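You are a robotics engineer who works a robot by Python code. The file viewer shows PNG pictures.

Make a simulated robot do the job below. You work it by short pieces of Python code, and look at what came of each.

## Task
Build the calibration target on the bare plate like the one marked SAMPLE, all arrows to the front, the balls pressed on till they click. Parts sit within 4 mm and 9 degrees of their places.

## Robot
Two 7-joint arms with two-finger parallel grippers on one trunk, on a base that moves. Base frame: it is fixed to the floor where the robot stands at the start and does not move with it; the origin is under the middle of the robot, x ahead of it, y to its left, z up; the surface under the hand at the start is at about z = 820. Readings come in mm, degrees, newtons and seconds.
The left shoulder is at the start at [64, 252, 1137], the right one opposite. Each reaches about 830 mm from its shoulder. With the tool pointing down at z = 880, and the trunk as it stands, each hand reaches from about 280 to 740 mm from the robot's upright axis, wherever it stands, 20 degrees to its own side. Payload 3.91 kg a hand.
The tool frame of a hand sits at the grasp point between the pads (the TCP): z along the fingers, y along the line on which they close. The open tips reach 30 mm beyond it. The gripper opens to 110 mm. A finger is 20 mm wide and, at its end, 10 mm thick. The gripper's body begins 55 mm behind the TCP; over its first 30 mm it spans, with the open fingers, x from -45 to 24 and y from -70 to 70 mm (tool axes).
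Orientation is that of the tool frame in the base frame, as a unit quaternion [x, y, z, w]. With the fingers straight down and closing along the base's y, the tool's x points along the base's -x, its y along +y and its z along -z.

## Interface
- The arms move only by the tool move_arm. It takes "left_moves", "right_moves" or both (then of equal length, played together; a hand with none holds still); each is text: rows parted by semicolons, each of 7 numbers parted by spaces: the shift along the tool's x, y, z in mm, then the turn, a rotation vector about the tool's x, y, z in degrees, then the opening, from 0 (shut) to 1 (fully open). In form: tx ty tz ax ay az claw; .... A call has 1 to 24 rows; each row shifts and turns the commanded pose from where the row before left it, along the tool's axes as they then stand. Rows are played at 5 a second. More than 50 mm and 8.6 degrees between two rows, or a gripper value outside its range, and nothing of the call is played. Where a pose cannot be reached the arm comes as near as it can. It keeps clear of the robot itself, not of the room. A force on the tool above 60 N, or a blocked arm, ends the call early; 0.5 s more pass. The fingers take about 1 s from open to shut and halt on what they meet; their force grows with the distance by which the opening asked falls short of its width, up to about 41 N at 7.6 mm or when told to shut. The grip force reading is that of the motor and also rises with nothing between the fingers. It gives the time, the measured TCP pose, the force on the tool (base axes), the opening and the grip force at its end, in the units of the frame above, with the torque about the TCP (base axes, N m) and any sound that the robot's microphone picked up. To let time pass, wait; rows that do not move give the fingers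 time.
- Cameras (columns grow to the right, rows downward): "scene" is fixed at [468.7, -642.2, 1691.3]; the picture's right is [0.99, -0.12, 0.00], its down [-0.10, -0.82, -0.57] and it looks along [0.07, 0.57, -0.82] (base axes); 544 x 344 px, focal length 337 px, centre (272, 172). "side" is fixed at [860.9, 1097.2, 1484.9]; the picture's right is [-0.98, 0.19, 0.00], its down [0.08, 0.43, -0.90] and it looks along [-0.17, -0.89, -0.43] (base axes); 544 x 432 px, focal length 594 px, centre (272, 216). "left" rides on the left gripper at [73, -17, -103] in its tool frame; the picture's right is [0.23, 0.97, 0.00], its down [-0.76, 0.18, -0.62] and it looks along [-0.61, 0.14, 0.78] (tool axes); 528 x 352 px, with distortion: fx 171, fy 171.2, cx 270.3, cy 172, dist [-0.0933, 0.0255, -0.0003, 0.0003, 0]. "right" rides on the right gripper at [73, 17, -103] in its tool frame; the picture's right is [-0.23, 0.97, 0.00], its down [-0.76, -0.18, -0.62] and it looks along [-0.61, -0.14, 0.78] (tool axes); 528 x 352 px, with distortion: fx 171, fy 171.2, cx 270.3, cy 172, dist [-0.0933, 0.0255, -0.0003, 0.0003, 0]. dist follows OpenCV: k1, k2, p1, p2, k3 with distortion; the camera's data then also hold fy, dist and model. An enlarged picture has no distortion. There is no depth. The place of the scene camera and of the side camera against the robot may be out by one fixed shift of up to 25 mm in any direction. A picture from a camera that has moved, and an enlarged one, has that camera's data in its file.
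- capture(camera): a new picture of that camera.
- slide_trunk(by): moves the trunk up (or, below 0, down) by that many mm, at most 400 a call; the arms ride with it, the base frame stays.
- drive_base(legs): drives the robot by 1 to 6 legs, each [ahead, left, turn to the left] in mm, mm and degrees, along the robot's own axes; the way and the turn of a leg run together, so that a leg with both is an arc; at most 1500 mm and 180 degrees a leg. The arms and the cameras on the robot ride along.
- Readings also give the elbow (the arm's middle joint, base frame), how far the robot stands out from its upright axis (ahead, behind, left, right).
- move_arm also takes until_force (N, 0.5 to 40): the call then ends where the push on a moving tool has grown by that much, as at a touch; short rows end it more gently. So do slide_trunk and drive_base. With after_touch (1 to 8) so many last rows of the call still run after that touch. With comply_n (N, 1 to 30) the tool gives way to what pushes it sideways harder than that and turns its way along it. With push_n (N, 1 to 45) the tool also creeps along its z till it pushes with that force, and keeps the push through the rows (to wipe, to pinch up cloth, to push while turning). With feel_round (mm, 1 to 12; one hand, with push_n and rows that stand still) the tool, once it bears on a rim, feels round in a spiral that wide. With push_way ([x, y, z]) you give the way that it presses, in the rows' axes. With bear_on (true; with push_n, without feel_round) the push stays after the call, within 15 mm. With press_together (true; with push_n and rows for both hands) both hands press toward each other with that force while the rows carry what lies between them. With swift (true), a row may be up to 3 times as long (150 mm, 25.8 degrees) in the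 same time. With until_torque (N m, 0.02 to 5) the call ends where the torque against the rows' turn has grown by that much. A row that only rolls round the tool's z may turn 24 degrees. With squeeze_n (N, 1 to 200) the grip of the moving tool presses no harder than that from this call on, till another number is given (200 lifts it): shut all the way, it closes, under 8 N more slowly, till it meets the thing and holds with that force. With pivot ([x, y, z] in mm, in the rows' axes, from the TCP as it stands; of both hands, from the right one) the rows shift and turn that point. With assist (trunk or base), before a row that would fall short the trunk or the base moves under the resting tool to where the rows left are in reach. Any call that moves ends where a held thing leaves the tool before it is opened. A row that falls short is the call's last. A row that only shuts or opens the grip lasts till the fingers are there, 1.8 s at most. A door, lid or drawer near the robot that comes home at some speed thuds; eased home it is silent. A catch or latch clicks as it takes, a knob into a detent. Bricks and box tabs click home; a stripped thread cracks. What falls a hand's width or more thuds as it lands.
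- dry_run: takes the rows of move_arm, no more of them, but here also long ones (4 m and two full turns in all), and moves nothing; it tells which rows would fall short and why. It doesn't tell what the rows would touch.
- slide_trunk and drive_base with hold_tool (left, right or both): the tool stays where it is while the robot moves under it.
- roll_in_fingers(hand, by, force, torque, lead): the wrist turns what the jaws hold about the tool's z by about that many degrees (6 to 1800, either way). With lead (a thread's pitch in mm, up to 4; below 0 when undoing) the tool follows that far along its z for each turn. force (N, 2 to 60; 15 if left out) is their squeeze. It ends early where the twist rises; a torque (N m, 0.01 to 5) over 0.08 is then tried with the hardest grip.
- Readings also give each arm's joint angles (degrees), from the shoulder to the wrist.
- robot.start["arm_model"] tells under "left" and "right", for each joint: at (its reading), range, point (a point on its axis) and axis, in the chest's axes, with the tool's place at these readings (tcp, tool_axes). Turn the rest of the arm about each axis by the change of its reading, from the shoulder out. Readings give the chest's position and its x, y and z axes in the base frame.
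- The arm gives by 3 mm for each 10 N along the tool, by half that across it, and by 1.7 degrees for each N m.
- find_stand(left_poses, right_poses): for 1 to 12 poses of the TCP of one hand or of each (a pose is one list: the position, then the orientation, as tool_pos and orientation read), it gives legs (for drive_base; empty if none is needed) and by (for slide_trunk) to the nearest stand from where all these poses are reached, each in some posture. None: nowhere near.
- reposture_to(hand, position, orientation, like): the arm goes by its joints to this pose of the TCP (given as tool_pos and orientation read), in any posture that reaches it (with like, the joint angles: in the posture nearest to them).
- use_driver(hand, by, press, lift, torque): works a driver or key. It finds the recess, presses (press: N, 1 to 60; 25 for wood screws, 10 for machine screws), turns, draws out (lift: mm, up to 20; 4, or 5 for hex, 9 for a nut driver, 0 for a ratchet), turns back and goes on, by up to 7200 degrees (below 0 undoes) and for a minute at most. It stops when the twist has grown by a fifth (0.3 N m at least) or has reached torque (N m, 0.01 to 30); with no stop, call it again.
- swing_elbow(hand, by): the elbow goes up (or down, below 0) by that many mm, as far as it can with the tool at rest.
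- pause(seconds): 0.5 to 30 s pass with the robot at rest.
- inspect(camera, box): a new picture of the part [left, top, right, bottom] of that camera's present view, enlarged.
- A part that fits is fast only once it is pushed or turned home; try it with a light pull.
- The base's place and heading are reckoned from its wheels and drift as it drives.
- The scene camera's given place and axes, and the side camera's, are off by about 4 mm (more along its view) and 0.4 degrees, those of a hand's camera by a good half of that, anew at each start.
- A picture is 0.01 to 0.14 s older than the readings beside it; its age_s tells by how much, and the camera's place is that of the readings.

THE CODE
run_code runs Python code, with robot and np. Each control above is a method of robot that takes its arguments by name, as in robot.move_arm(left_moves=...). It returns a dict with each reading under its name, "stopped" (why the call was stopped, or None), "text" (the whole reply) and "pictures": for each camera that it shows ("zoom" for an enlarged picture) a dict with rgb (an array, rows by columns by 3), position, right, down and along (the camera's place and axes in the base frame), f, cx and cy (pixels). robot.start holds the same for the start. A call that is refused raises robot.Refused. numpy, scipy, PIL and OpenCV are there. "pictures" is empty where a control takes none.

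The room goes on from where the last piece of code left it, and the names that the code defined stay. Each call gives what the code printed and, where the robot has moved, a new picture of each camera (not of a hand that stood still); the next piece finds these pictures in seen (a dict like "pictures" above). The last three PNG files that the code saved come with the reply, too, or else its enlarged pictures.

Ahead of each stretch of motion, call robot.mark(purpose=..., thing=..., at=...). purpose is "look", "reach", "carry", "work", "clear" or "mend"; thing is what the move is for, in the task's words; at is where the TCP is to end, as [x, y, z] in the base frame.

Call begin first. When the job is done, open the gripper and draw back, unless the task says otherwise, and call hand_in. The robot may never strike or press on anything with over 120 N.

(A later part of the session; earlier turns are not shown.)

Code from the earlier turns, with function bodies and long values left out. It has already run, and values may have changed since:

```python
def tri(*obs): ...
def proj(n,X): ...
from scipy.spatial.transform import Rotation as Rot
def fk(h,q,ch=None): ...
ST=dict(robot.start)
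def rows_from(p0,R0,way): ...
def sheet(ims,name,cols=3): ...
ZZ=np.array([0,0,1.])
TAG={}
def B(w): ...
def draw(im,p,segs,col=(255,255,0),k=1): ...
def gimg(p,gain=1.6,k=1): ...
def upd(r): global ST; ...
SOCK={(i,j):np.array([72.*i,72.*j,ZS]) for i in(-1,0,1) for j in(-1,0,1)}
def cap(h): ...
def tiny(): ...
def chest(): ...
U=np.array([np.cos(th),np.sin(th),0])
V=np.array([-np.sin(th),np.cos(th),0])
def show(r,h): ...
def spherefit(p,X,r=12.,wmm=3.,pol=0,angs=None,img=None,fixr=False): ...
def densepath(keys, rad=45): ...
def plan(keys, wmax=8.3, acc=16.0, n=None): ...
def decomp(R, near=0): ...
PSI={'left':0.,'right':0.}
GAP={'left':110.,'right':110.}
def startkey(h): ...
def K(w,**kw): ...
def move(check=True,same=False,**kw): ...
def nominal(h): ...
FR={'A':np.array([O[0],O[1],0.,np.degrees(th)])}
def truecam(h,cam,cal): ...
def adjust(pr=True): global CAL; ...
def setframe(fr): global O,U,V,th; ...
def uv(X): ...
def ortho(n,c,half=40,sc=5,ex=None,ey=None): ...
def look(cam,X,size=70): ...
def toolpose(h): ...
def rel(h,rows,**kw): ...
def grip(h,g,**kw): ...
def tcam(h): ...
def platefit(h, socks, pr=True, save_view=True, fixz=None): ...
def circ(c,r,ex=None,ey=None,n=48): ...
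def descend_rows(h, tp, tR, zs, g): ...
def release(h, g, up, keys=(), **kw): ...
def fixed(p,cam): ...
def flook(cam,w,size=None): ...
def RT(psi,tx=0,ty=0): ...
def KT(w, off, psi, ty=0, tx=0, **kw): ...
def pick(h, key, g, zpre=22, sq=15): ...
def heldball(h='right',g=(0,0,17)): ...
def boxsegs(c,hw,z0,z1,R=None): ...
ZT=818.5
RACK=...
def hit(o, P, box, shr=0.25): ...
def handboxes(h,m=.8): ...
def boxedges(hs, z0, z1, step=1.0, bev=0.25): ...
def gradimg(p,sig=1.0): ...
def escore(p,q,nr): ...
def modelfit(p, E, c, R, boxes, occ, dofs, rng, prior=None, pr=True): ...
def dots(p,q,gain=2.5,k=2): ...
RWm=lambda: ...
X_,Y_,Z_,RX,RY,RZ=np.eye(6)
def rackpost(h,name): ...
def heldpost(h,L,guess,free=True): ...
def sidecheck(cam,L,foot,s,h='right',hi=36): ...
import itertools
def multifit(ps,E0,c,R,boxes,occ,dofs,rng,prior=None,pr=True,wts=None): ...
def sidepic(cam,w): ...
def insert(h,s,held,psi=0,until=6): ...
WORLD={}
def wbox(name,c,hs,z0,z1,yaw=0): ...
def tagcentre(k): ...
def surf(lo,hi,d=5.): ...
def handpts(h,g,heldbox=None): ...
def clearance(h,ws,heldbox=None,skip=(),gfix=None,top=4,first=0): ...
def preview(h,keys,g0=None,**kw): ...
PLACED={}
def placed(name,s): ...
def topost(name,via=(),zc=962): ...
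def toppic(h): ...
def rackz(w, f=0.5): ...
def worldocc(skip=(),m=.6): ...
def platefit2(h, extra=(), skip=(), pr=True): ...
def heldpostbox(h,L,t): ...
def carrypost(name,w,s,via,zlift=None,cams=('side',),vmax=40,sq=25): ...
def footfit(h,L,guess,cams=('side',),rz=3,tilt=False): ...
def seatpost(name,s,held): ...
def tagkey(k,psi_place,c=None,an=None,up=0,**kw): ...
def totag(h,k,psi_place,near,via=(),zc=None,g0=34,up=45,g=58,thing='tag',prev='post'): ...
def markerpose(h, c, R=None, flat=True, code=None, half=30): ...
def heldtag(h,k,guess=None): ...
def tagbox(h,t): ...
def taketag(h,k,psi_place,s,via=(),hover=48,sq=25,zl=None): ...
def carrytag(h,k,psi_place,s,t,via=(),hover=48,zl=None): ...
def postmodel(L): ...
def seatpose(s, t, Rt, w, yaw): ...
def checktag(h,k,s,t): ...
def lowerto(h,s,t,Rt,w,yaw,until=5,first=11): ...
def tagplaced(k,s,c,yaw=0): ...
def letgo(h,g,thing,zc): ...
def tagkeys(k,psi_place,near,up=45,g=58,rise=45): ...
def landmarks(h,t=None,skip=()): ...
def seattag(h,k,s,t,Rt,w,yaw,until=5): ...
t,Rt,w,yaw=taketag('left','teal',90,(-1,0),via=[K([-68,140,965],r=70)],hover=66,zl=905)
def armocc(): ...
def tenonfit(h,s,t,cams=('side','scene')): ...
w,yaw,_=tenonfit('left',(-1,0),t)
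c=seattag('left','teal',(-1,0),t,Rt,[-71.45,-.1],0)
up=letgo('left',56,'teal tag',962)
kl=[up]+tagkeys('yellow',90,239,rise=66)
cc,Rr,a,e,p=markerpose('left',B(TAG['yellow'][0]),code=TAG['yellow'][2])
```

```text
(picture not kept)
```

```python
def carrytag(h,k,psi_place,s,t,via=(),hover=66,zl=None):
    zt=826+PLACED[s]+9+hover+15+t[2];k0=startkey(h);p=uv(k0['p'])
    keys=[dict(k0,p=k0['p']+[0,0,(zl or 890)-p[2]],r=25,v=30)]+list(via)+[K([SOCK[s][0],SOCK[s][1],zt],psi=psi_place,g=0,v=36)]
    c=preview(h,keys,heldbox=([-22,-22,t[2]],[22,22,t[2]+15]),skip=(k,'table'),gfix=44,first=1);assert c>6
    robot.mark(purpose='carry',thing=k+' tag',at=B([SOCK[s][0],SOCK[s][1],826+PLACED[s]+16+t[2]]).tolist())
    r=move(**{h:keys});assert not r['stopped']
    del WORLD[k];t,Rt=heldtag(h,k,t);platefit2(h,[tagbox(h,t)])
    w,yaw,_=tenonfit(h,s,t);print('post',w,yaw);return t,Rt,w,yaw
t,Rt,w,yaw=taketag('left','yellow',90,(0,1),via=[K([-20,150,960],r=40)],hover=66,zl=915)
```

```text
yellow [-28.37 180.13 833.76] [-30.8]
t 181.3 stop None pos [-27.19 179.01 850.08] F [0.5, 0.9, 0.1] M [-0.01, 0.04, -0.02] gap 43.3 24.3 q [122.0, 38.5, -114.9, 123.3, -98.6, 69.5, 144.2] elb [ -81.  465. 1149.]
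   | left joints allow a turn about the tool's z of: [310.0, -30.0]
tag top centre in tool [ 0.53  0.49 17.07] yaw [89.82] res 0.13 | free tilt [89.8   0.15  0.16] 0.03
clear 23 rows [(10.2, ('held', 'splate'), 1), (13.3, ('held', 'sballa'), 1), (21.4, ('held', 'plate'), 1), (27.0, ('finger', 'plate'), 1)]
t 186.2 stop None pos [  0.39  73.83 970.98] F [-0.4, -0.4, -0.2] M [-0.01, -0.01, 0.02] gap 43.3 24.3 q [128.1, 22.5, -97.4, 110.9, -81.2, 83.4, -3.2] elb [ -44.  378. 1189.]
   | left joints allow a turn about the tool's z of: [170.0, -210.0]
tag top centre in tool [ 0.54  0.49 17.06] yaw [89.84] res 0.09 | free tilt [89.82  0.13  0.09] 0.01
plate [-1.8   0.24 -0.59 -0.11] [12.63  8.7 ] med 0.063 {(-1, 1): 15, (0, 0): 5, (0, 1): 24, (1, 0): 27, (1, 1): 22}
fit [ 0.47 -0.26 -0.09] scores [0.6, 0.69, 0.7] [132, 182, 158]
post [  0.47  71.74 826.  ] -0.09486166007905139
at 186 s; pictures: scene, left, side, m.png
```

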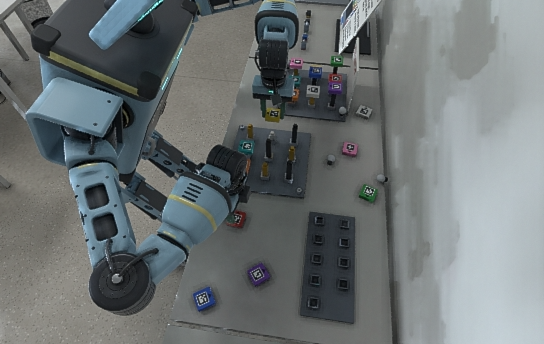

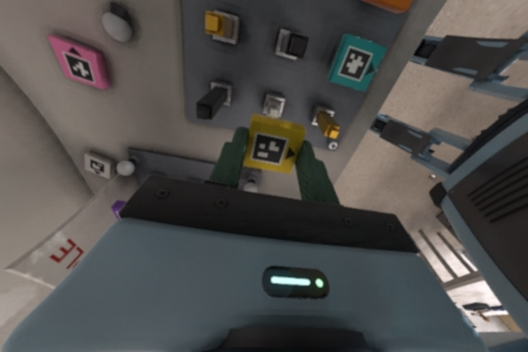

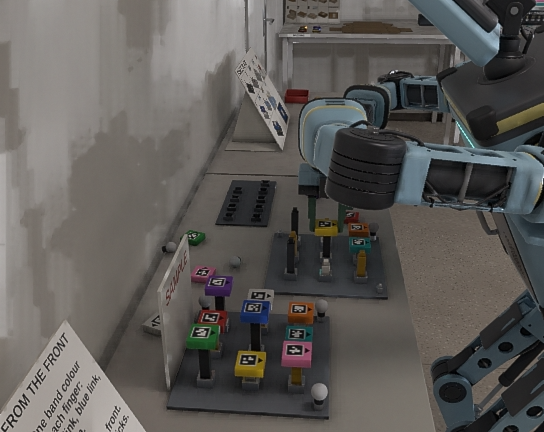

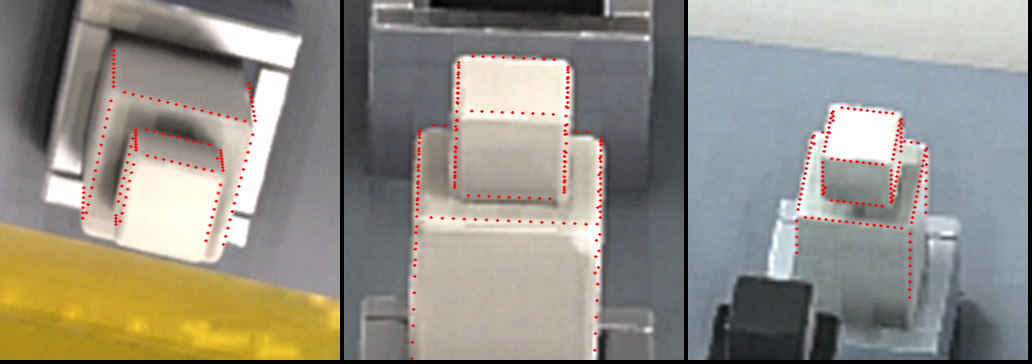

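```python
c=seattag('left','yellow',(0,1),t,Rt,[.45,71.95],0);tiny()
```

```text
marks {'teal': [-67.39, -0.35, 878.04]}
t 187.5 stop None pos [  0.99  71.61 908.56] F [0.1, -0.4, 0.2] M [0.01, -0.02, -0.03] gap 43.3 23.9 q [123.6, 21.2, -102.9, 111.2, -88.3, 78.0, -1.2] elb [ -35.  370. 1161.]
   | left joints allow a turn about the tool's z of: [170.0, -170.0]
tag top centre in tool [ 0.54  0.5  17.05] yaw [89.83] res 0.08 | free tilt [89.82  0.12  0.09] 0.02
plate [ 0.95 -1.06  0.55  0.07] [12.6  8.7] med 0.038 {(-1, 1): 16, (0, 0): 6, (1, 0): 23, (1, 1): 24}
marks moved [[0.12, 0.05, -0.0]]
shift [ -0.05   0.02 -13.7 ]
t 189.4 stop None pos [  1.27  72.33 893.52] F [0.3, -0.4, 2.3] M [0.03, 0.06, 0.0] gap 43.3 24.1 q [122.1, 20.8, -103.9, 110.5, -89.6, 77.3, -1.3] elb [ -35.  371. 1154.]
   | left joints allow a turn about the tool's z of: [170.0, -170.0]
tag top centre in tool [ 0.54  0.49 17.05] yaw [89.83] res 0.09 | free tilt [89.82  0.12  0.09] 0.0
plate [-0.33 -0.25  0.03 -0.04] [12.6  8.7] med 0.046 {(-1, 1): 15, (0, 0): 4, (1, 0): 22, (1, 1): 23}
tag top at [  0.58  72.07 877.51] seat 877.9
at 189 s; pictures: scene, left, side, none.png
```

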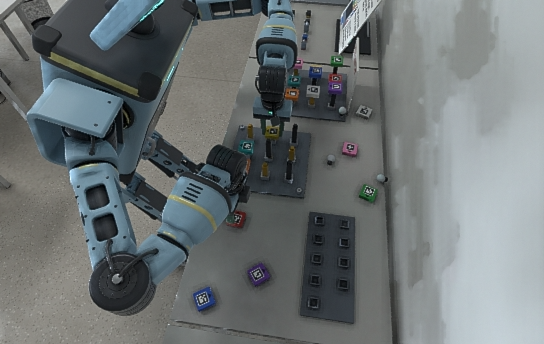

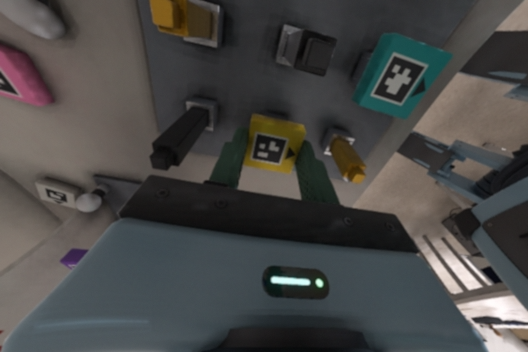

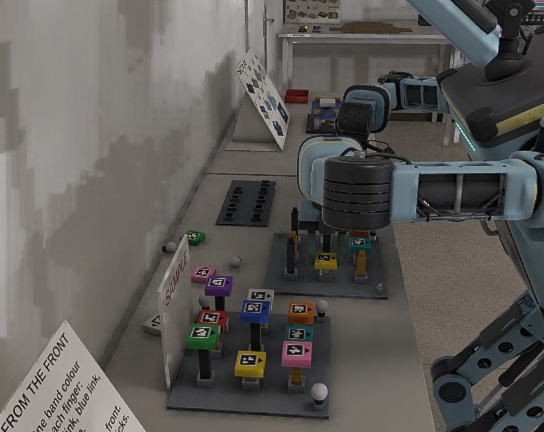

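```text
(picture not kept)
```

```python
tagplaced('yellow',(0,1),c)
RC=7.2;LC=20.2
def axisof(az,el): a,e=np.radians([az,el]);return np.cos(e)*(np.cos(a)*U+np.sin(a)*V)+np.sin(e)*ZZ
def azel(d): return np.degrees(np.arctan2(d@V,d@U)),np.degrees(np.arcsin(d[2]))
def collarpts(o,X,d,occ=()):
    e1=np.cross(d,X-o);e1/=np.linalg.norm(e1);e2=np.cross(d,e1);P=[];T=[]
    for s in(-1,1):
        for l in np.linspace(11.2,LC-1,8): P.append(X+d*l+s*RC*e1);T.append(d)
    back=(X+d*LC-o)@d>0
    for a in np.linspace(0,2*np.pi,36,endpoint=False):
        n=np.cos(a)*e1+np.sin(a)*e2;p=X+d*(LC-.15)+(RC-.15)*n
        if back and (o-p)@n<0: continue
        P.append(p);T.append(-np.sin(a)*e1+np.cos(a)*e2)
    P=np.array(P);T=np.array(T);r=P-o;r/=np.linalg.norm(r,axis=1)[:,None]
    v=~((np.linalg.norm(np.cross(r,X-o),axis=1)<13.1)&(np.linalg.norm(P-o,axis=1)>(r@(X-o))))
    for b in occ: v&=~hit(o,P,b,0)
    return P[v],T[v]
def sphpts(o,X,d,occ=(),r=12.42):
    w=X-o;D=np.linalg.norm(w);w=w/D;e1=np.cross(w,[.3,.5,.8]);e1/=np.linalg.norm(e1);e2=np.cross(w,e1);a=np.linspace(0,2*np.pi,72,endpoint=False)[:,None]
    n=np.cos(a)*e1+np.sin(a)*e2;P=X-w*r*r/D+n*r*np.sqrt(1-(r/D)**2);T=-np.sin(a)*e1+np.cos(a)*e2;v=np.ones(len(P),bool)
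    if d@w<0.1: v&=((P-X)@d)<9
    for b in occ: v&=~hit(o,P,b,0)
    return P[v],T[v]
def ballfit(ps,X,d,occ=(),rx=2.,ra=8.,px=3.,pa=10.,wts=None,name='m.png',gain=2.2):
    e1=np.cross(d,[.31,.2,.9] if abs(d[2])<.8 else U);e1/=np.linalg.norm(e1);e2=np.cross(d,e1)
    def at(x): dd=d+np.radians(x[3])*e1+np.radians(x[4])*e2;return X+x[:3],dd/np.linalg.norm(dd)
    def pts(p,x):
        c,dd=at(x);o=p['position'];a,b=sphpts(o,c,dd,occ),collarpts(o,c,dd,occ);return np.r_[a[0],b[0]] if len(b[0]) else a[0],np.r_[a[1],b[1]] if len(b[0]) else a[1],len(a[0])
    x=np.zeros(5)
    for it,k in enumerate([1,.5,.25,.12]):
        data=[];s=np.arange(-40,40.01,.25);c,dd=at(x)
        for p in ps:
            P,T,ns=pts(p,x);q0=proj(p,P);Hh,Ww=p['rgb'].shape[:2];t=proj(p,P+.1*T)-q0;t/=np.linalg.norm(t,axis=1)[:,None];nr=np.stack([t[:,1],-t[:,0]],1);J=[]
            arm=((P-c)@dd)*(np.arange(len(P))>=ns)
            for j in range(5):
                dP=np.eye(3)[j]*.1 if j<3 else np.radians(.1)*(np.cross(np.cross(dd,[e1,e2][j-3]),P-c))*(np.arange(len(P))>=ns)[:,None]
                J.append(((proj(p,P+dP)-q0)*nr).sum(1)*10)
            S=escore(p,q0[:,None,:]+s[None,:,None]*nr[:,None,:],nr[:,None,:]);data.append((np.array(J).T,np.sqrt(S/(1+S/1.5))))
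        for sub,rg in(([0,1,2],rx*k),([3,4],ra*k)):
            n=15 if len(sub)==3 else 31;G=np.zeros((n**len(sub),5));G[:,sub]=np.array(list(itertools.product(np.linspace(-rg,rg,n),repeat=len(sub))))
            if sub[0]==3: G[:,:3]=best[:3]
            v=np.average([S[np.arange(len(J))[None],np.clip(np.round((G@J.T+40)*4).astype(int),0,len(s)-1)].mean(1) for J,S in data],0,weights=wts)
            v-=.004*((((G+x)[:,:3]/px)**2).sum(1)+(((G+x)[:,3:]/pa)**2).sum(1));best=G[np.argmax(v)]
        x=x+best
    c,dd=at(x);ims=[]
    for p in ps:
        k=max(1,int(round(8.5*np.linalg.norm(c-p['position'])/p['f'])));im=dots(p,proj(p,pts(p,x)[0]),gain,k);m=(proj(p,c+6*dd)*k).astype(int);ims.append(im[max(0,m[1]-190):m[1]+190,max(0,m[0]-180):m[0]+180])
    sheet(ims,name,3);print('ball',uv(c),'axis az/el',np.round(azel(dd),1),'change',x,'score',round(float(v.max()),2));return c,dd
a=flook('scene',[193,33,831]);b=sidepic('side',[193,33,831])
Xa,_,_=spherefit(a,B([193,33,831]),12.4,wmm=5);Xb,_,_=spherefit(b,B([193,33,831]),12.4,wmm=5);X3,e=tri((a,*proj(a,Xa)),(b,*proj(b,Xb)));print(uv(X3),e)
X3,d3=ballfit([a,b],X3,axisof(-102,-14),ra=14,pa=25);W3=uv(X3);AZ3=azel(d3)
```

```text
[195.34  29.67 832.67] [0.48407090098520256, 0.4840709009850153]
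ball [196.5   26.34 831.57] axis az/el [-102.3  -17.9] change [ 0.18 -3.53 -1.1  -0.59  3.92] score 0.62
at 189 s; pictures: m.png
```

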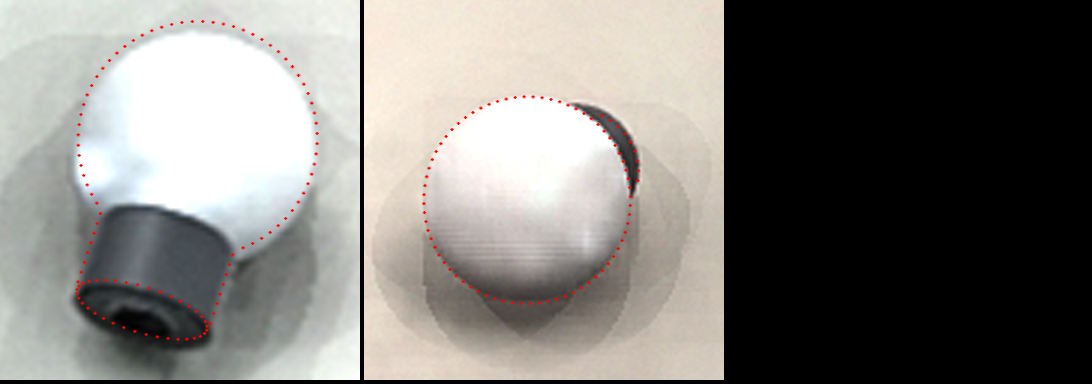

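```python
X3,d3=ballfit([a,b],X3,d3,ra=8,pa=25,px=6);W3=uv(X3);AZ3=azel(d3);wbox('ball3',W3+[-1,-4,0],(13,17),ZT,844)
az=AZ3[0];al=28;ZB3=22.3
psi3=az+180     # camera on the collar's side
def show_axis(psi,ty): return np.round(azel(RT(psi,0,ty)[:,2]),1)
print(psi3,show_axis(psi3,al));dt=RT(psi3,0,al).T@axisof(az,-15.9);print('collar in tool',dt)
typ=-np.degrees(np.arctan2(dt[0],dt[2]));print(typ,azel(RT(260,0,typ)@dt))
setframe(FR['A']);k0=startkey('left');GAP['left']=56
up=dict(k0,p=k0['p']+[0,0,75],r=25,g=56)
off=[0,0,ZB3]
reach=[up,KT(W3,[0,0,125],psi3,al,g=38,r=40),KT(W3,[0,0,70],psi3,al,g=38,v=28)]
grasp=[KT(W3,off,psi3,al,g=38,r=0)]
carry=[KT([196,40,860],off,psi3,al,r=15),KT([150,140,870],off,psi3+30,al-25,r=50),KT([-40,165,872],off,psi3+150,typ,r=40),KT([-108,112,885],off,260,typ,r=5),KT([-108,112,858],off,260,typ,g=38)]
preview('left',reach+grasp,skip=('ball3',),top=6)
ws=plan([startkey('left')]+reach+grasp+carry);clearance('left',ws,skip=('ball3',),top=8,first=14,gfix=25)
move(check='only',left=reach+grasp+carry);GAP['left']=0
```

```text
ball [196.76  25.44 831.04] axis az/el [-103.   -14.9] change [-0.   -0.93 -0.53  1.4  -2.79] score 0.7
76.95097374936144 [-103.  -62.]
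collar in tool [ 0.72 -0.    0.69]
-46.10000000000001 (np.float64(-100.81843369617923), np.float64(-90.0))
clear 12 rows [(1.0, ('finger', 'table'), 11), (5.8, ('finger', 'yellow'), 0), (6.4, ('finger', 'k2'), 5), (19.4, ('finger', 'y3'), 0), (19.6, ('finger', 'w1'), 0), (20.4, ('finger', 'pink'), 11)]
clear 38 rows [(-7.0, ('camera', 'S_white'), 29), (-1.9, ('camera', 'S_orange'), 31), (4.6, ('camera', 'S_whitep'), 29), (4.6, ('finger', 'pinFL'), 37), (6.3, ('camera', 'S_blue'), 30), (9.0, ('finger', 'sballa'), 28), (10.2, ('camera', 'S_purple'), 26), (11.5, ('camera', 'S_teal'), 32)]
38 rows: every row is in reach
at 189 s; pictures: scene, side, m.png
```

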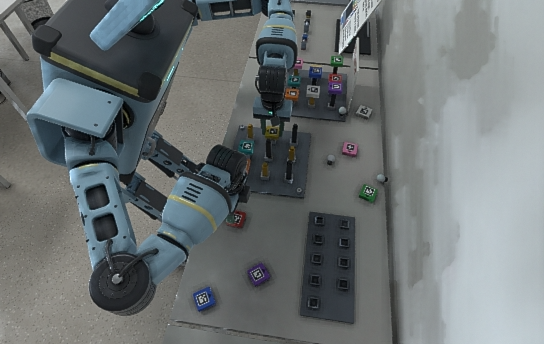

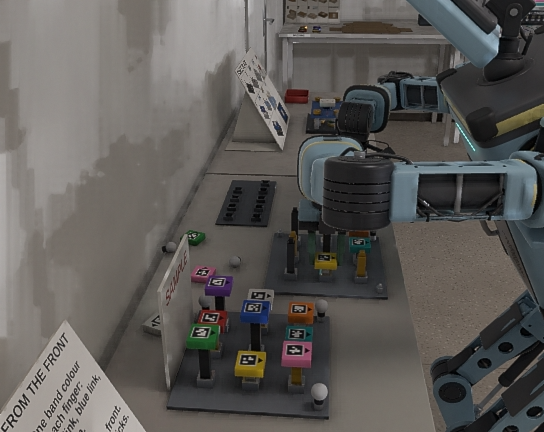

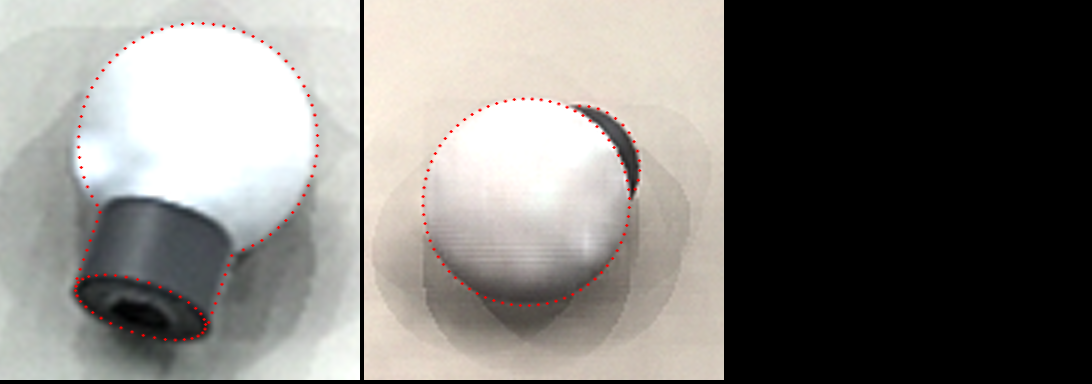

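```python
setframe(FR['A']);al=27;ZB3=22.0
up=letgo('left',56,'yellow tag',975)
reach=[up,KT(W3,[0,0,150],psi3,al,g=38,r=45),KT(W3,[0,0,62],psi3,al,g=38,v=28)]
assert preview('left',reach,top=5)>4
robot.mark(purpose='mend',thing='fallen ball',at=KT(W3,[0,0,ZB3],psi3,al)['p'].tolist())
r=move(left=reach)
platefit2('left');lm=landmarks('left');print({k:(v-TAG[k][0]).round(2) for k,v in lm.items()})
p=look('left',B(W3),60);Xl,dl=ballfit([p],B(W3),axisof(-103,-15.9),occ=handboxes('left'),rx=3,px=4,pa=6,gain=1.5)
p0,R0=toolpose('left');print(R0.T@(Xl-p0))
```

```text
clear 12 rows [(5.2, ('finger', 'yellow'), 0), (16.3, ('finger', 'ball3'), 11), (18.9, ('finger', 'y3'), 0), (19.0, ('finger', 'k2'), 0), (19.8, ('finger', 'w1'), 0)]
t 193.1 stop None pos [203.71  53.15 885.18] F [0.0, 0.0, -0.2] M [-0.02, 0.01, -0.01] gap 37.9 0.0 q [107.5, 11.0, -86.8, 51.6, -73.1, 73.9, -67.5] elb [ -32.  313. 1083.]
   | left joints allow a turn about the tool's z of: [100.0, -250.0]
plate [-0.85 -0.76 -0.21 -0.17] [12.55  8.7 ] med 0.047 {(0, -1): 20, (0, 0): 14, (0, 1): 11, (1, -1): 21, (1, 0): 26, (1, 1): 16}
{}
ball [196.45  25.35 830.55] axis az/el [-102.2  -15.9] change [-0.32  0.   -0.49 -0.73 -0.2 ] score 0.8
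[ 1.88  1.32 62.94]
at 193 s; pictures: scene, left, side, m.png
```

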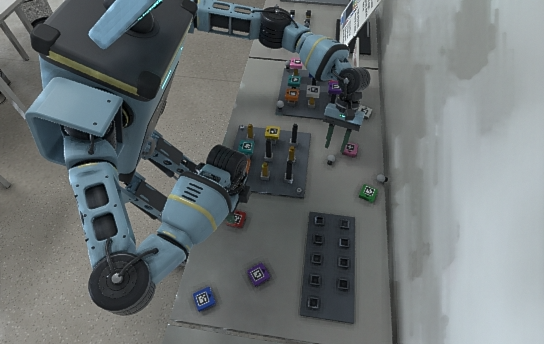

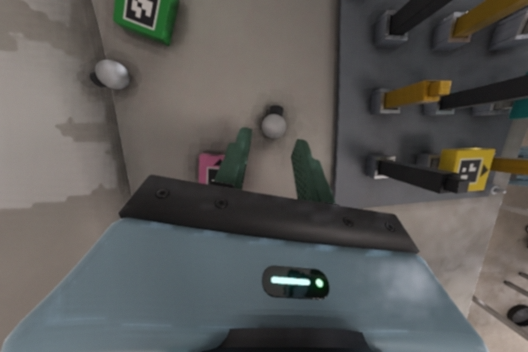

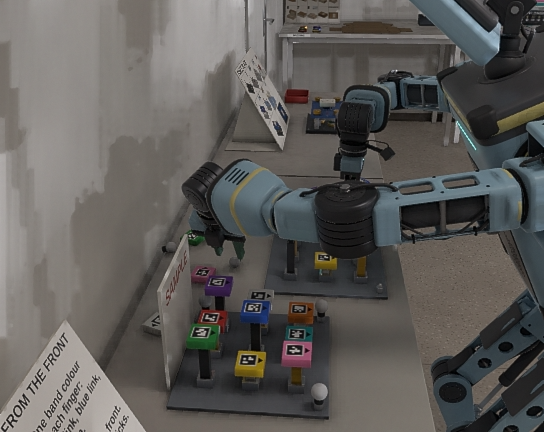

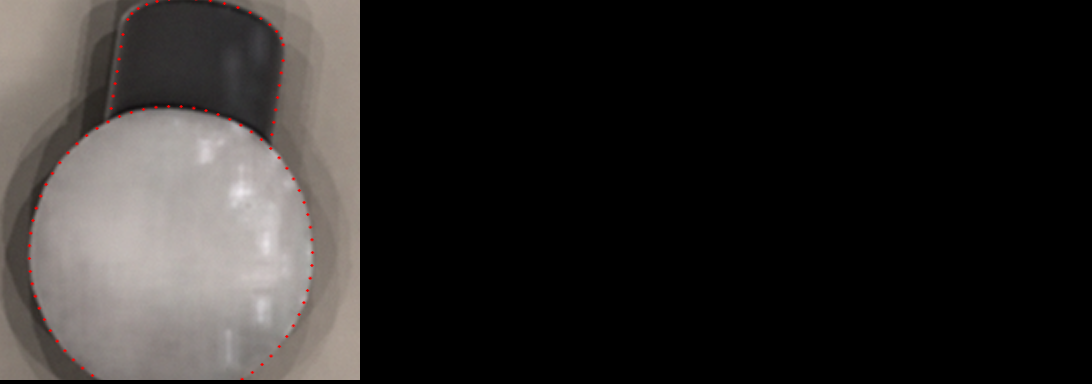

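```python
def heldball2(h,t,dt,cams=(),rx=1.5,ra=5,**kw):
    p0,R0=toolpose(h);X=p0+R0@t;d=R0@dt;ps=[look(h,X+5*d,58)]+[sidepic(c,uv(X)) for c in cams]
    X,d=ballfit(ps,X,d,occ=handboxes(h,1.2),rx=rx,ra=ra,px=kw.pop('px',1.5),pa=kw.pop('pa',5),gain=1.6,**kw);t=R0.T@(X-p0);dt=R0.T@d;print('in tool',t,np.array2string(dt,precision=3));return t,dt
psi3=azel(dl)[0]+180
r=pick('left',KT(uv(Xl),[0,.45,ZB3],psi3,al),38,zpre=18,sq=15)
tb,db=heldball2('left',np.array([0,.45,ZB3]),RT(psi3,0,al).T@axisof(psi3-180,-15.9))
```

```text
t 195.8 stop None pos [199.1   33.15 848.79] F [0.2, -0.5, -0.5] M [0.0, 0.0, -0.03] gap 23.7 12.3 q [104.6, 8.0, -88.0, 49.3, -74.9, 70.6, -66.7] elb [ -32.  295. 1064.]
   | left joints allow a turn about the tool's z of: [100.0, -250.0]
ball [197.59  26.15 829.6 ] axis az/el [-102.3  -17.4] change [ 0.64  0.13  0.56 -0.08  1.11] score 0.76
in tool [-0.13 -0.05 21.31] [0.719 0.003 0.695]
at 196 s; pictures: scene, left, side, m.png
```

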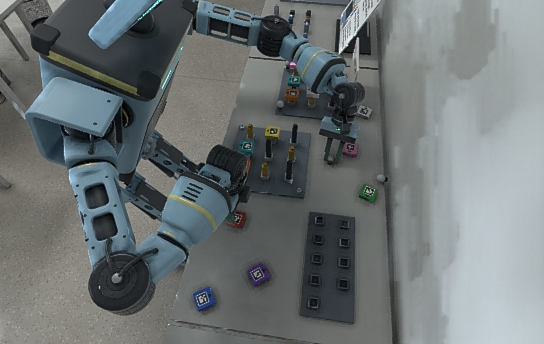

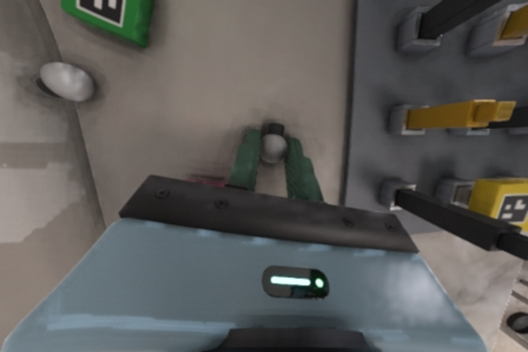

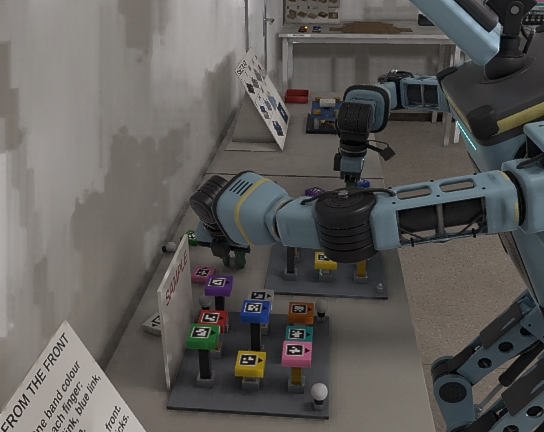

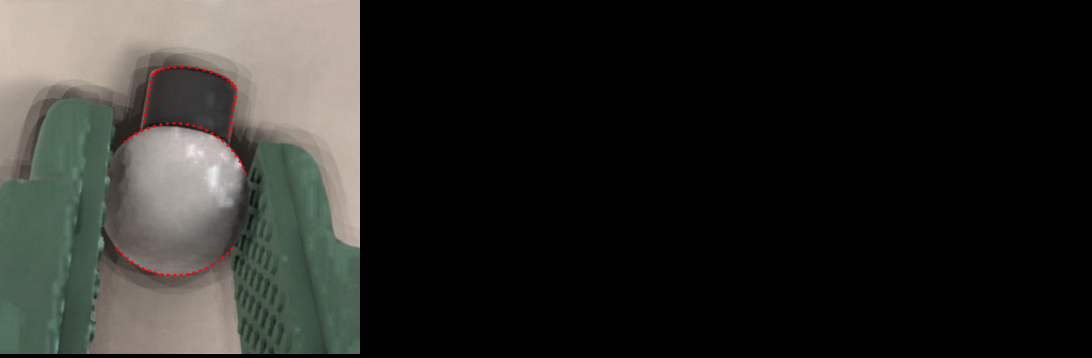

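```python
setframe(FR['A']);typ=-46.7;psiF=245
p0,R0=toolpose('left');w0=uv(p0+R0@tb);print(w0)
def KB(w,**kw):
    return w,kw
def ballkeys(h,tb,pts):
    # keys for the ball's centre; dense, so that the turn goes about the ball
    k0=startkey(h);p0,R0=toolpose(h);keys=[dict(k0,p=p0+R0@tb)]+[K(w,**kw) for w,kw in pts]
    return [(p-R@tb,R,g) for p,R,g in plan(keys,acc=10)]
def play(h,ws,check=True,**kw):
    p0,R0=toolpose(h);n=len(ws);rows=rows_from(p0,R0,ws).split('; ')
    mx=np.abs(np.array([[np.linalg.norm(list(map(float,r.split()[:3]))),np.linalg.norm(list(map(float,r.split()[3:6])))] for r in rows])).max(0)
    st=int(np.ceil(n/24));sel=list(range(n-1,-1,-st))[::-1]
    if check:
        tx=robot.dry_run(**{h+'_moves':rows_from(p0,R0,[ws[i] for i in sel])})['text'];print(n,mx,tx)
        if check=='only': return
        assert 'every row' in tx
    cuts=np.linspace(0,n,int(np.ceil(n/24))+1).astype(int)
    for a,b in zip(cuts[:-1],cuts[1:]):
        r=upd(robot.move_arm(**{h+'_moves':'; '.join(rows[a:b])},**kw))
        if r['stopped']: break
    show(r,h);cap(h);PSI[h]=decomp(toolpose(h)[1],PSI[h]+np.degrees(sum((b[1]@Rot.from_matrix(a[1].T@b[1]).as_rotvec())[2] for a,b in zip(ws[:-1],ws[1:]))))[0];return r
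pts=[([w0[0],w0[1]+2,850],dict(psi=psi3,ty=22,r=12,v=14)),([172,150,853],dict(psi=psi3+45,ty=0,r=60,v=28)),([0,163,855],dict(psi=215,ty=-3,r=40,v=28)),([-88,152,876],dict(psi=240,ty=-27,r=30,v=26)),([-108,112,880],dict(psi=psiF,ty=typ,g=0,v=20))]
ws=ballkeys('left',tb,pts);clearance('left',ws,heldbox=([-12,-12,9],[20,12,41]),skip=('ball3','table'),gfix=25,top=9,first=1)
play('left',ws,check='only');tiny()
```

```text
[197.07  24.59 829.39]
clear 29 rows [(3.2, ('held', 'pinFL'), 26), (9.9, ('held', 'plate'), 12), (12.8, ('finger', 'sballa'), 18), (16.8, ('finger', 'y3'), 28), (17.4, ('finger', 'pink'), 3), (18.7, ('finger', 'pinFL'), 27), (18.7, ('finger', 'plate'), 11), (22.8, ('held', 'splate'), 19), (22.9, ('held', 'sballa'), 20)]
29 [19.99  8.25] every row is in reach
at 196 s; pictures: scene, side, none.png
```

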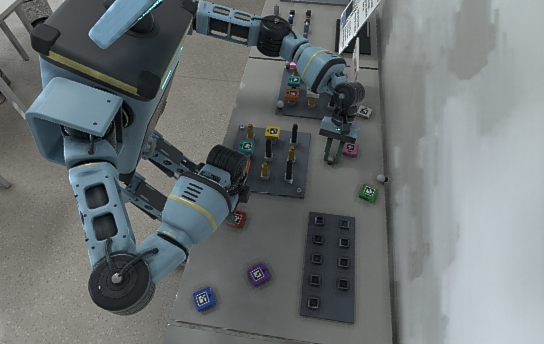

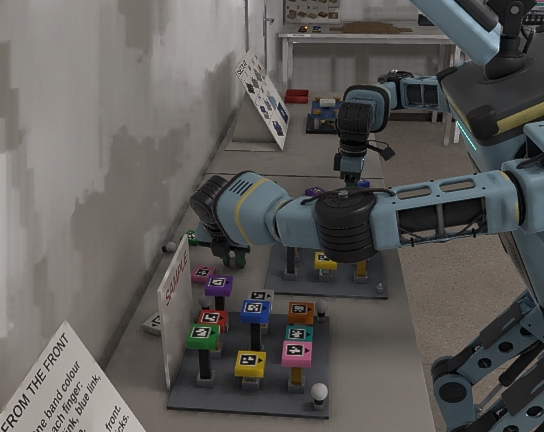

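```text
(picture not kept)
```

```python
robot.mark(purpose='mend',thing='fallen ball',at=(B([-108,112,858.2])-RT(psiF,0,typ)@tb).tolist())
r=play('left',ws,check=False);assert not r['stopped']
del WORLD['ball3']
platefit2('left');lm=landmarks('left');print({k:(v-TAG[k][0]).round(2) for k,v in lm.items()})
tb2,db2=heldball2('left',tb,db);print(PSI,decomp(toolpose('left')[1],245))
```

```text
t 202.7 stop None pos [-101.42  126.44  894.78] F [0.7, 0.1, 0.0] M [0.0, 0.02, -0.01] gap 23.7 11.9 q [107.9, 55.2, -101.1, 129.0, -67.2, 47.1, 121.7] elb [-147.  533. 1091.]
   | left joints allow a turn about the tool's z of: [300.0, -90.0]
plate [-2.04 -0.92  0.12  0.02] [12.63  8.7 ] med 0.072 {(-1, 1): 29, (0, -1): 9, (0, 0): 4, (0, 1): 14, (1, 1): 17}
{'yellow': array([ 0.27, -0.91, -0.1 ])}
ball [-107.81  112.76  880.87] axis az/el [ 64.2 -88.2] change [-0.14 -0.14 -0.03 -1.93 -0.67] score 0.76
in tool [-0.24 -0.06 21.47] [ 0.743 -0.001  0.669]
{'left': np.float64(245.08298540565573), 'right': np.float64(-7.9217961060372915)} [245.07  -0.07 -46.2 ]
at 203 s; pictures: scene, left, side, m.png
```

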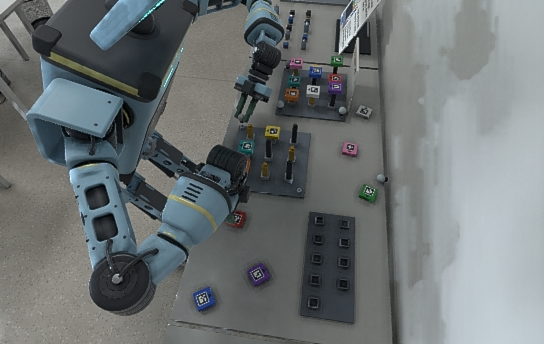

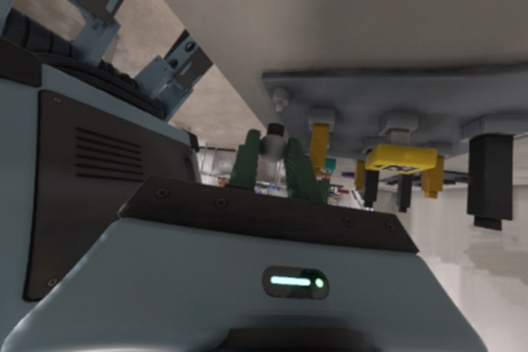

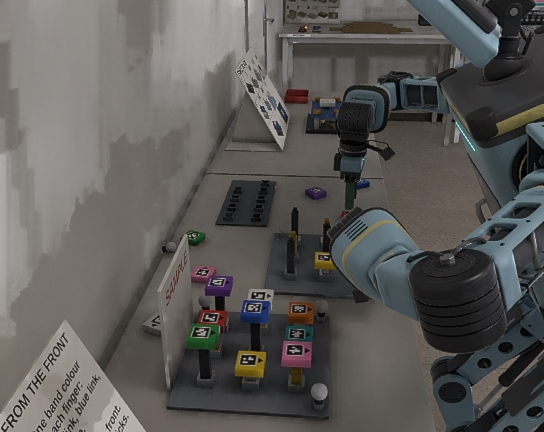

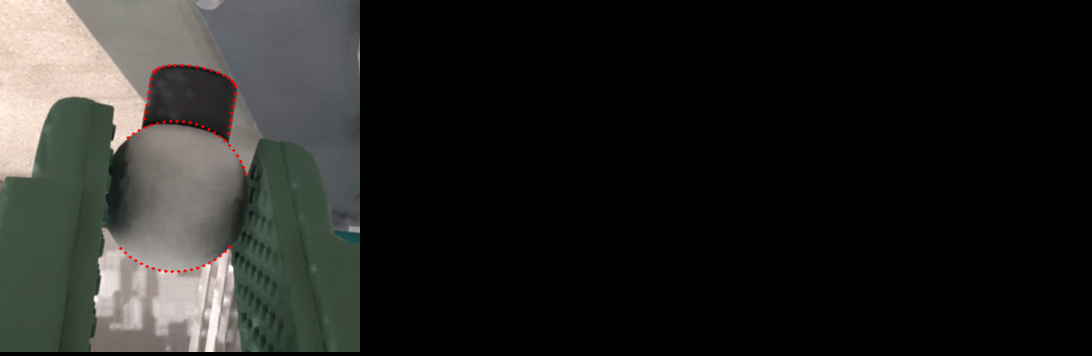

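```python
tb3,db3=heldball2('left',tb2,(db+db2)/np.linalg.norm(db+db2),cams=('scene',),name='a.png',wts=[1.5,1],pa=3)
def pinsegs(w):
    c=B([w[0],w[1],826]);return circ(c,7,n=24)[::2]+circ(c+[0,0,12],7,n=24)[::2]+circ(c+[0,0,19],3,n=12)[::2]
ims=[]
for p,k in((look('left',B([-108,112,850]),50),2),(flook('scene',[-108,112,855]),6)):
    im=draw(gimg(p,1.8,k),p,pinsegs([-108,112]),k=k);m=(proj(p,B([-108,112,846]))*k).astype(int);ims.append(im[max(0,m[1]-300):m[1]+300,max(0,m[0]-260):m[0]+260])
sheet(ims,'m.png',2)
```

```text
ball [-107.81  112.65  880.82] axis az/el [ 69.1 -88.3] change [-0.03 -0.11 -0.05 -0.95 -0.16] score 0.82
in tool [-0.27 -0.01 21.57] [ 0.742 -0.003  0.67 ]
at 203 s; pictures: a.png, m.png
```

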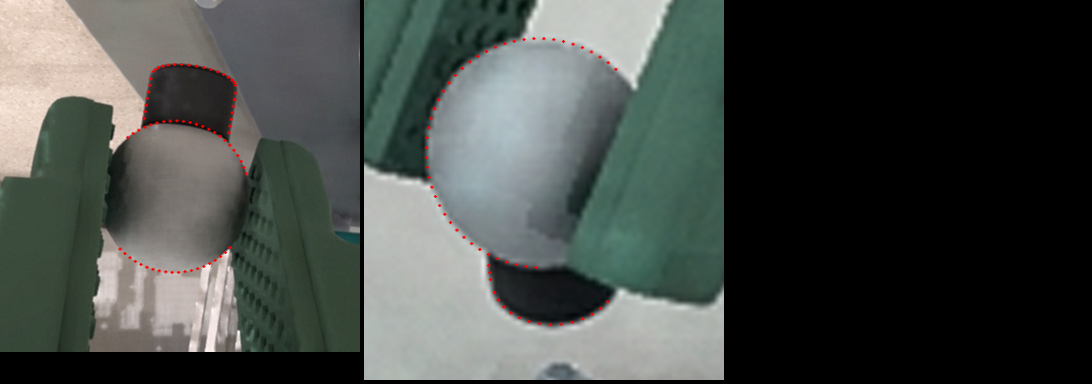

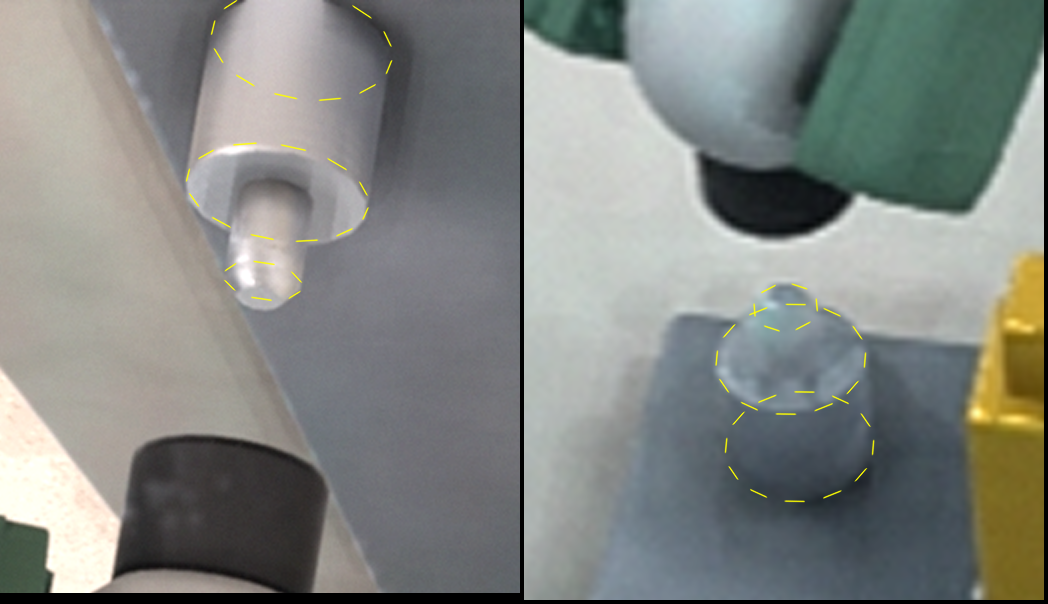

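```python
def pressball(h,pin,tb,db,psi,until=7):
    p0,R0=toolpose(h);d=R0@db;tR=Rot.from_rotvec(np.cross(d,-ZZ)).as_matrix()@R0;tp=B([pin[0],pin[1],858.2])-tR@tb;dz=(p0-tp)[2]
    robot.mark(purpose='work',thing='ball',at=tp.tolist())
    return rel(h,descend_rows(h,tp,tR,[dz-(dz-13)*.45,13,10.5,8.5,6.5,5,3.5,2,.5,-1,-2.2,-3.2],0),until_force=until,squeeze_n=22)
dbb=np.array([np.sin(np.radians(47.5)),-.002,np.cos(np.radians(47.5))])
r=pressball('left',(-108,112),tb3,dbb,245)
platefit2('left');tb4,db4=heldball2('left',tb3,dbb,cams=('scene',),wts=[1.5,1],pa=3)
```

```text
t 205.8 stop stopped in row 12 (left hand): the force on the tool changed by as much as was asked; the commanded pose now lies on the row's line, as far along as the tool got pos [-99.7  125.83 871.46] F [1.0, 0.3, 0.6] M [-0.03, 0.08, -0.02] gap 23.4 19.8 q [104.1, 54.8, -101.6, 126.8, -67.3, 45.5, 117.4] elb [-144.  534. 1080.]
   | left joints allow a turn about the tool's z of: [290.0, -100.0]
   | heard: snap
   | stopped in row 12 (left hand): the force on the tool changed by as much as was asked; the commanded pose now lies on the row's line, as far along as the tool got
plate [-0.25 -1.28  0.92 -0.02] [12.62  8.7 ] med 0.128 {(-1, 0): 10, (-1, 1): 22, (0, -1): 1, (0, 0): 10, (0, 1): 19, (1, 0): 9, (1, 1): 8}
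ball [-108.09  111.83  858.36] axis az/el [ 64.1 -89.6] change [ 0.19  0.3   0.08 -0.71 -0.17] score 0.8
in tool [-0.1  -0.07 21.26] [ 0.746 -0.005  0.666]
at 206 s; pictures: scene, left, side, m.png
```

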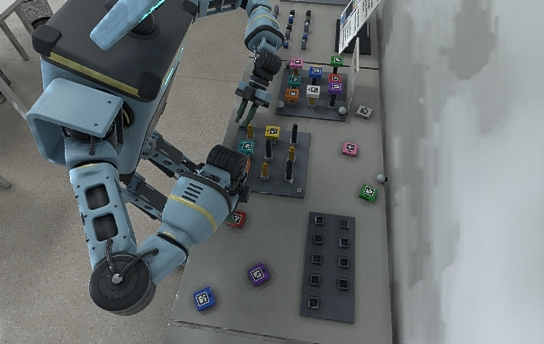

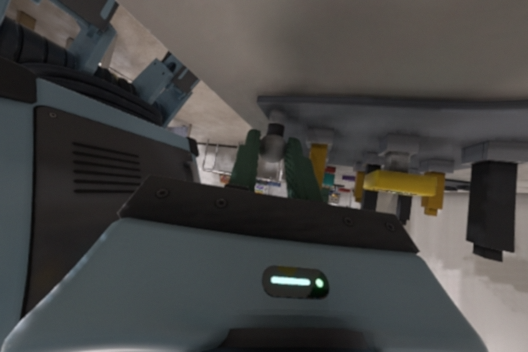

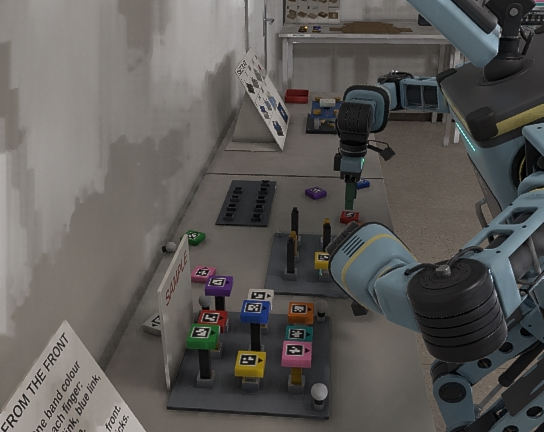

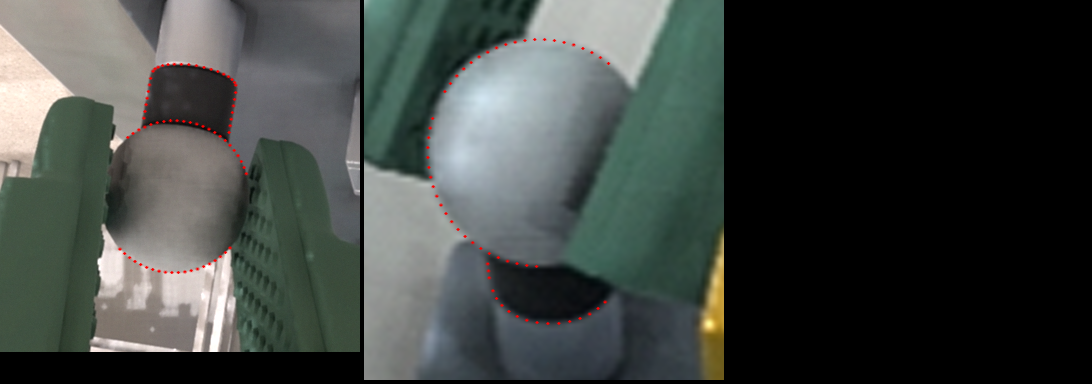

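```python
def pulltest(h):
    p0,R0=toolpose(h);robot.mark(purpose='work',thing='ball',at=(p0+[0,0,1.5]).tolist())
    rows=rows_from(p0,R0,[(p0+[0,0,z],R0,0) for z in(.5,1,1.5,2,2,2)]);return rel(h,rows,until_force=3)
r=pulltest('left');assert r['stopped'] and 'force' in r['stopped']
platefit2('left');tb4,db4=heldball2('left',tb4,db4,cams=('scene',),wts=[1.5,1],pa=3)
del WORLD['pinFL'];wbox('ballFL',(-108,112),(12,12),826,871)
setframe(FR['A']);up=letgo('left',38,'ball',1000);k0=startkey('left');R0=toolpose('left')[1]
kl=[dict(k0,p=k0['p']-R0[:,2]*28+[0,0,12],r=18,g=38,v=28),K([-60,165,975],psi=250,ty=-15,r=50),K([60,170,1000],psi=255,g=58)]
assert preview('left',kl,skip=('ballFL',),top=5)>5
robot.mark(purpose='clear',thing='ball',at=B([60,170,1000]).tolist())
r=move(left=kl)
```

```text
t 207.0 stop stopped in row 3 (left hand): the force on the tool changed by as much as was asked; the commanded pose now lies on the row's line, as far along as the tool got pos [-99.83 126.99 870.54] F [-0.6, 0.8, -0.5] M [0.0, 0.0, 0.02] gap 23.4 19.6 q [104.1, 54.8, -101.6, 126.8, -67.4, 45.5, 117.5] elb [-148.  536. 1077.]
   | left joints allow a turn about the tool's z of: [290.0, -100.0]
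   | stopped in row 3 (left hand): the force on the tool changed by as much as was asked; the commanded pose now lies on the row's line, as far along as the tool got
plate [ 0.12  0.3  -0.09  0.01] [12.62  8.7 ] med 0.115 {(-1, 0): 10, (-1, 1): 27, (0, -1): 0, (0, 0): 8, (0, 1): 22, (1, 0): 9, (1, 1): 6}
ball [-108.04  111.75  858.42] axis az/el [ 61.3 -89.1] change [ 0.06  0.14  0.06 -0.37 -0.21] score 0.79
in tool [-0.05 -0.12 21.12] [ 0.751 -0.004  0.661]
clear 11 rows [(10.3, ('finger', 'y3'), 0), (14.4, ('finger', 'sock-11'), 0), (22.0, ('finger', 'plate'), 0), (29.3, ('finger', 'table'), 0), (38.5, ('camera', 'sballa'), 1)]
t 210.4 stop None pos [ 62.28 172.69 998.08] F [0.6, -0.3, -0.7] M [-0.01, -0.04, -0.03] gap 58.1 0.0 q [134.1, 35.3, -101.7, 105.8, -76.9, 84.5, 143.0] elb [ -78.  447. 1209.]
   | left joints allow a turn about the tool's z of: [310.0, -30.0]
at 210 s; pictures: scene, left, side, m.png
```

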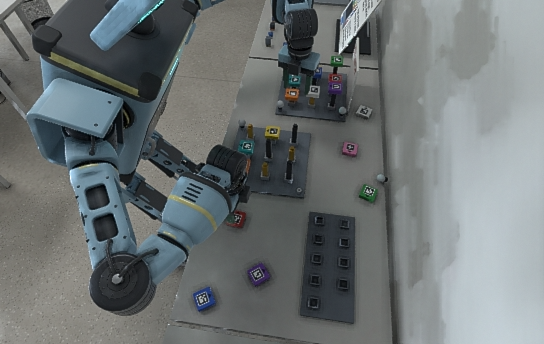

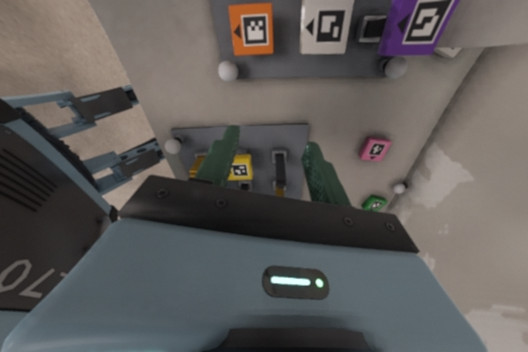

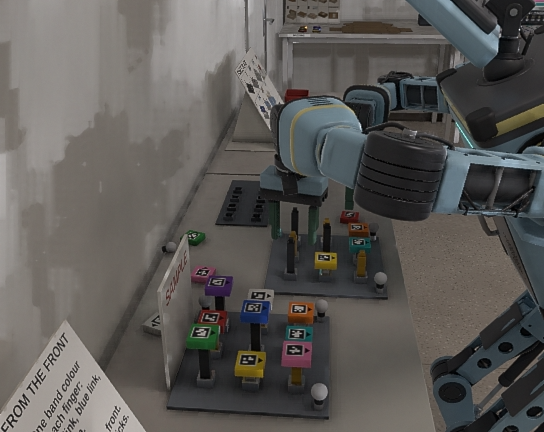

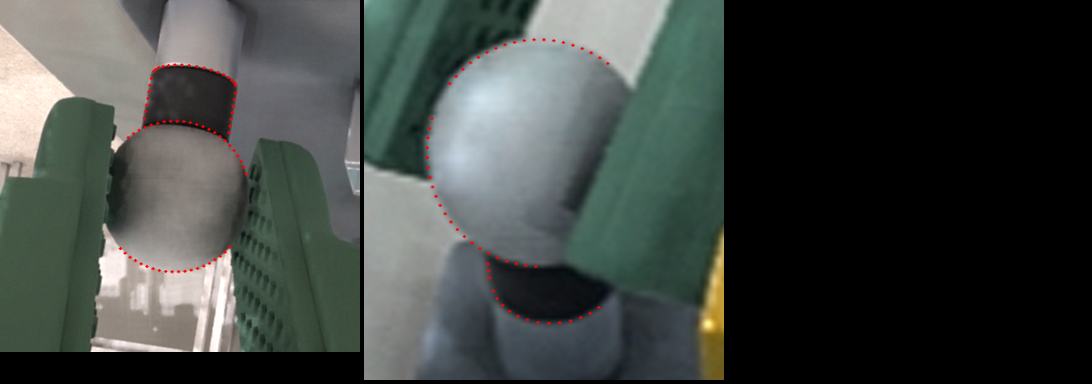

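```python
setframe(FR['A']);cap('right')
robot.mark(purpose='reach',thing='red tag',at=tagkey('red',90,near=0)['p'].tolist())
t,Rt,w,yaw=taketag('right','red',90,(1,0),via=[K([20,-140,988],r=70)],hover=66,zl=925)
```

```text
red [ -58.4  -225.78  834.2 ] [82.06]
t 212.5 stop None pos [ -59.95 -226.42  851.48] F [-0.1, -0.3, -0.6] M [0.0, -0.02, 0.01] gap 43.5 24.1 q [92.5, 62.0, -81.5, 133.8, 72.6, -88.5, 79.5] elb [-184. -507. 1058.]
   | right joints allow a turn about the tool's z of: [90.0, -250.0]
tag top centre in tool [-0.04  0.63 18.  ] yaw [89.94] res 0.05 | free tilt [89.97 -0.01 -0.11] 0.01
clear 17 rows [(38.6, ('held', 'k1'), 11), (42.5, ('finger', 'k1'), 11)]
t 216.4 stop None pos [ 72.8   -0.29 994.88] F [-0.4, -0.1, 0.0] M [0.0, -0.01, -0.02] gap 43.5 24.2 q [115.8, 15.9, -79.3, 92.8, 89.0, -100.1, -12.8] elb [ -23. -288. 1131.]
   | right joints allow a turn about the tool's z of: [180.0, -150.0]
tag top centre in tool [-0.07  0.63 17.99] yaw [89.95] res 0.06 | free tilt [89.98 -0.02 -0.09] 0.01
plate [-2.16 -1.32 -0.64 -0.06] [12.58  8.7 ] med 0.049 {(-1, 1): 18, (0, -1): 22, (0, 0): 14, (1, -1): 22, (1, 0): 22}
fit [-0.15 -0.95  0.06] scores [0.68, 0.75] [113, 121]
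post [ 71.85  -0.95 826.  ] 0.058122940591913766
at 216 s; pictures: scene, right, side, m.png
```

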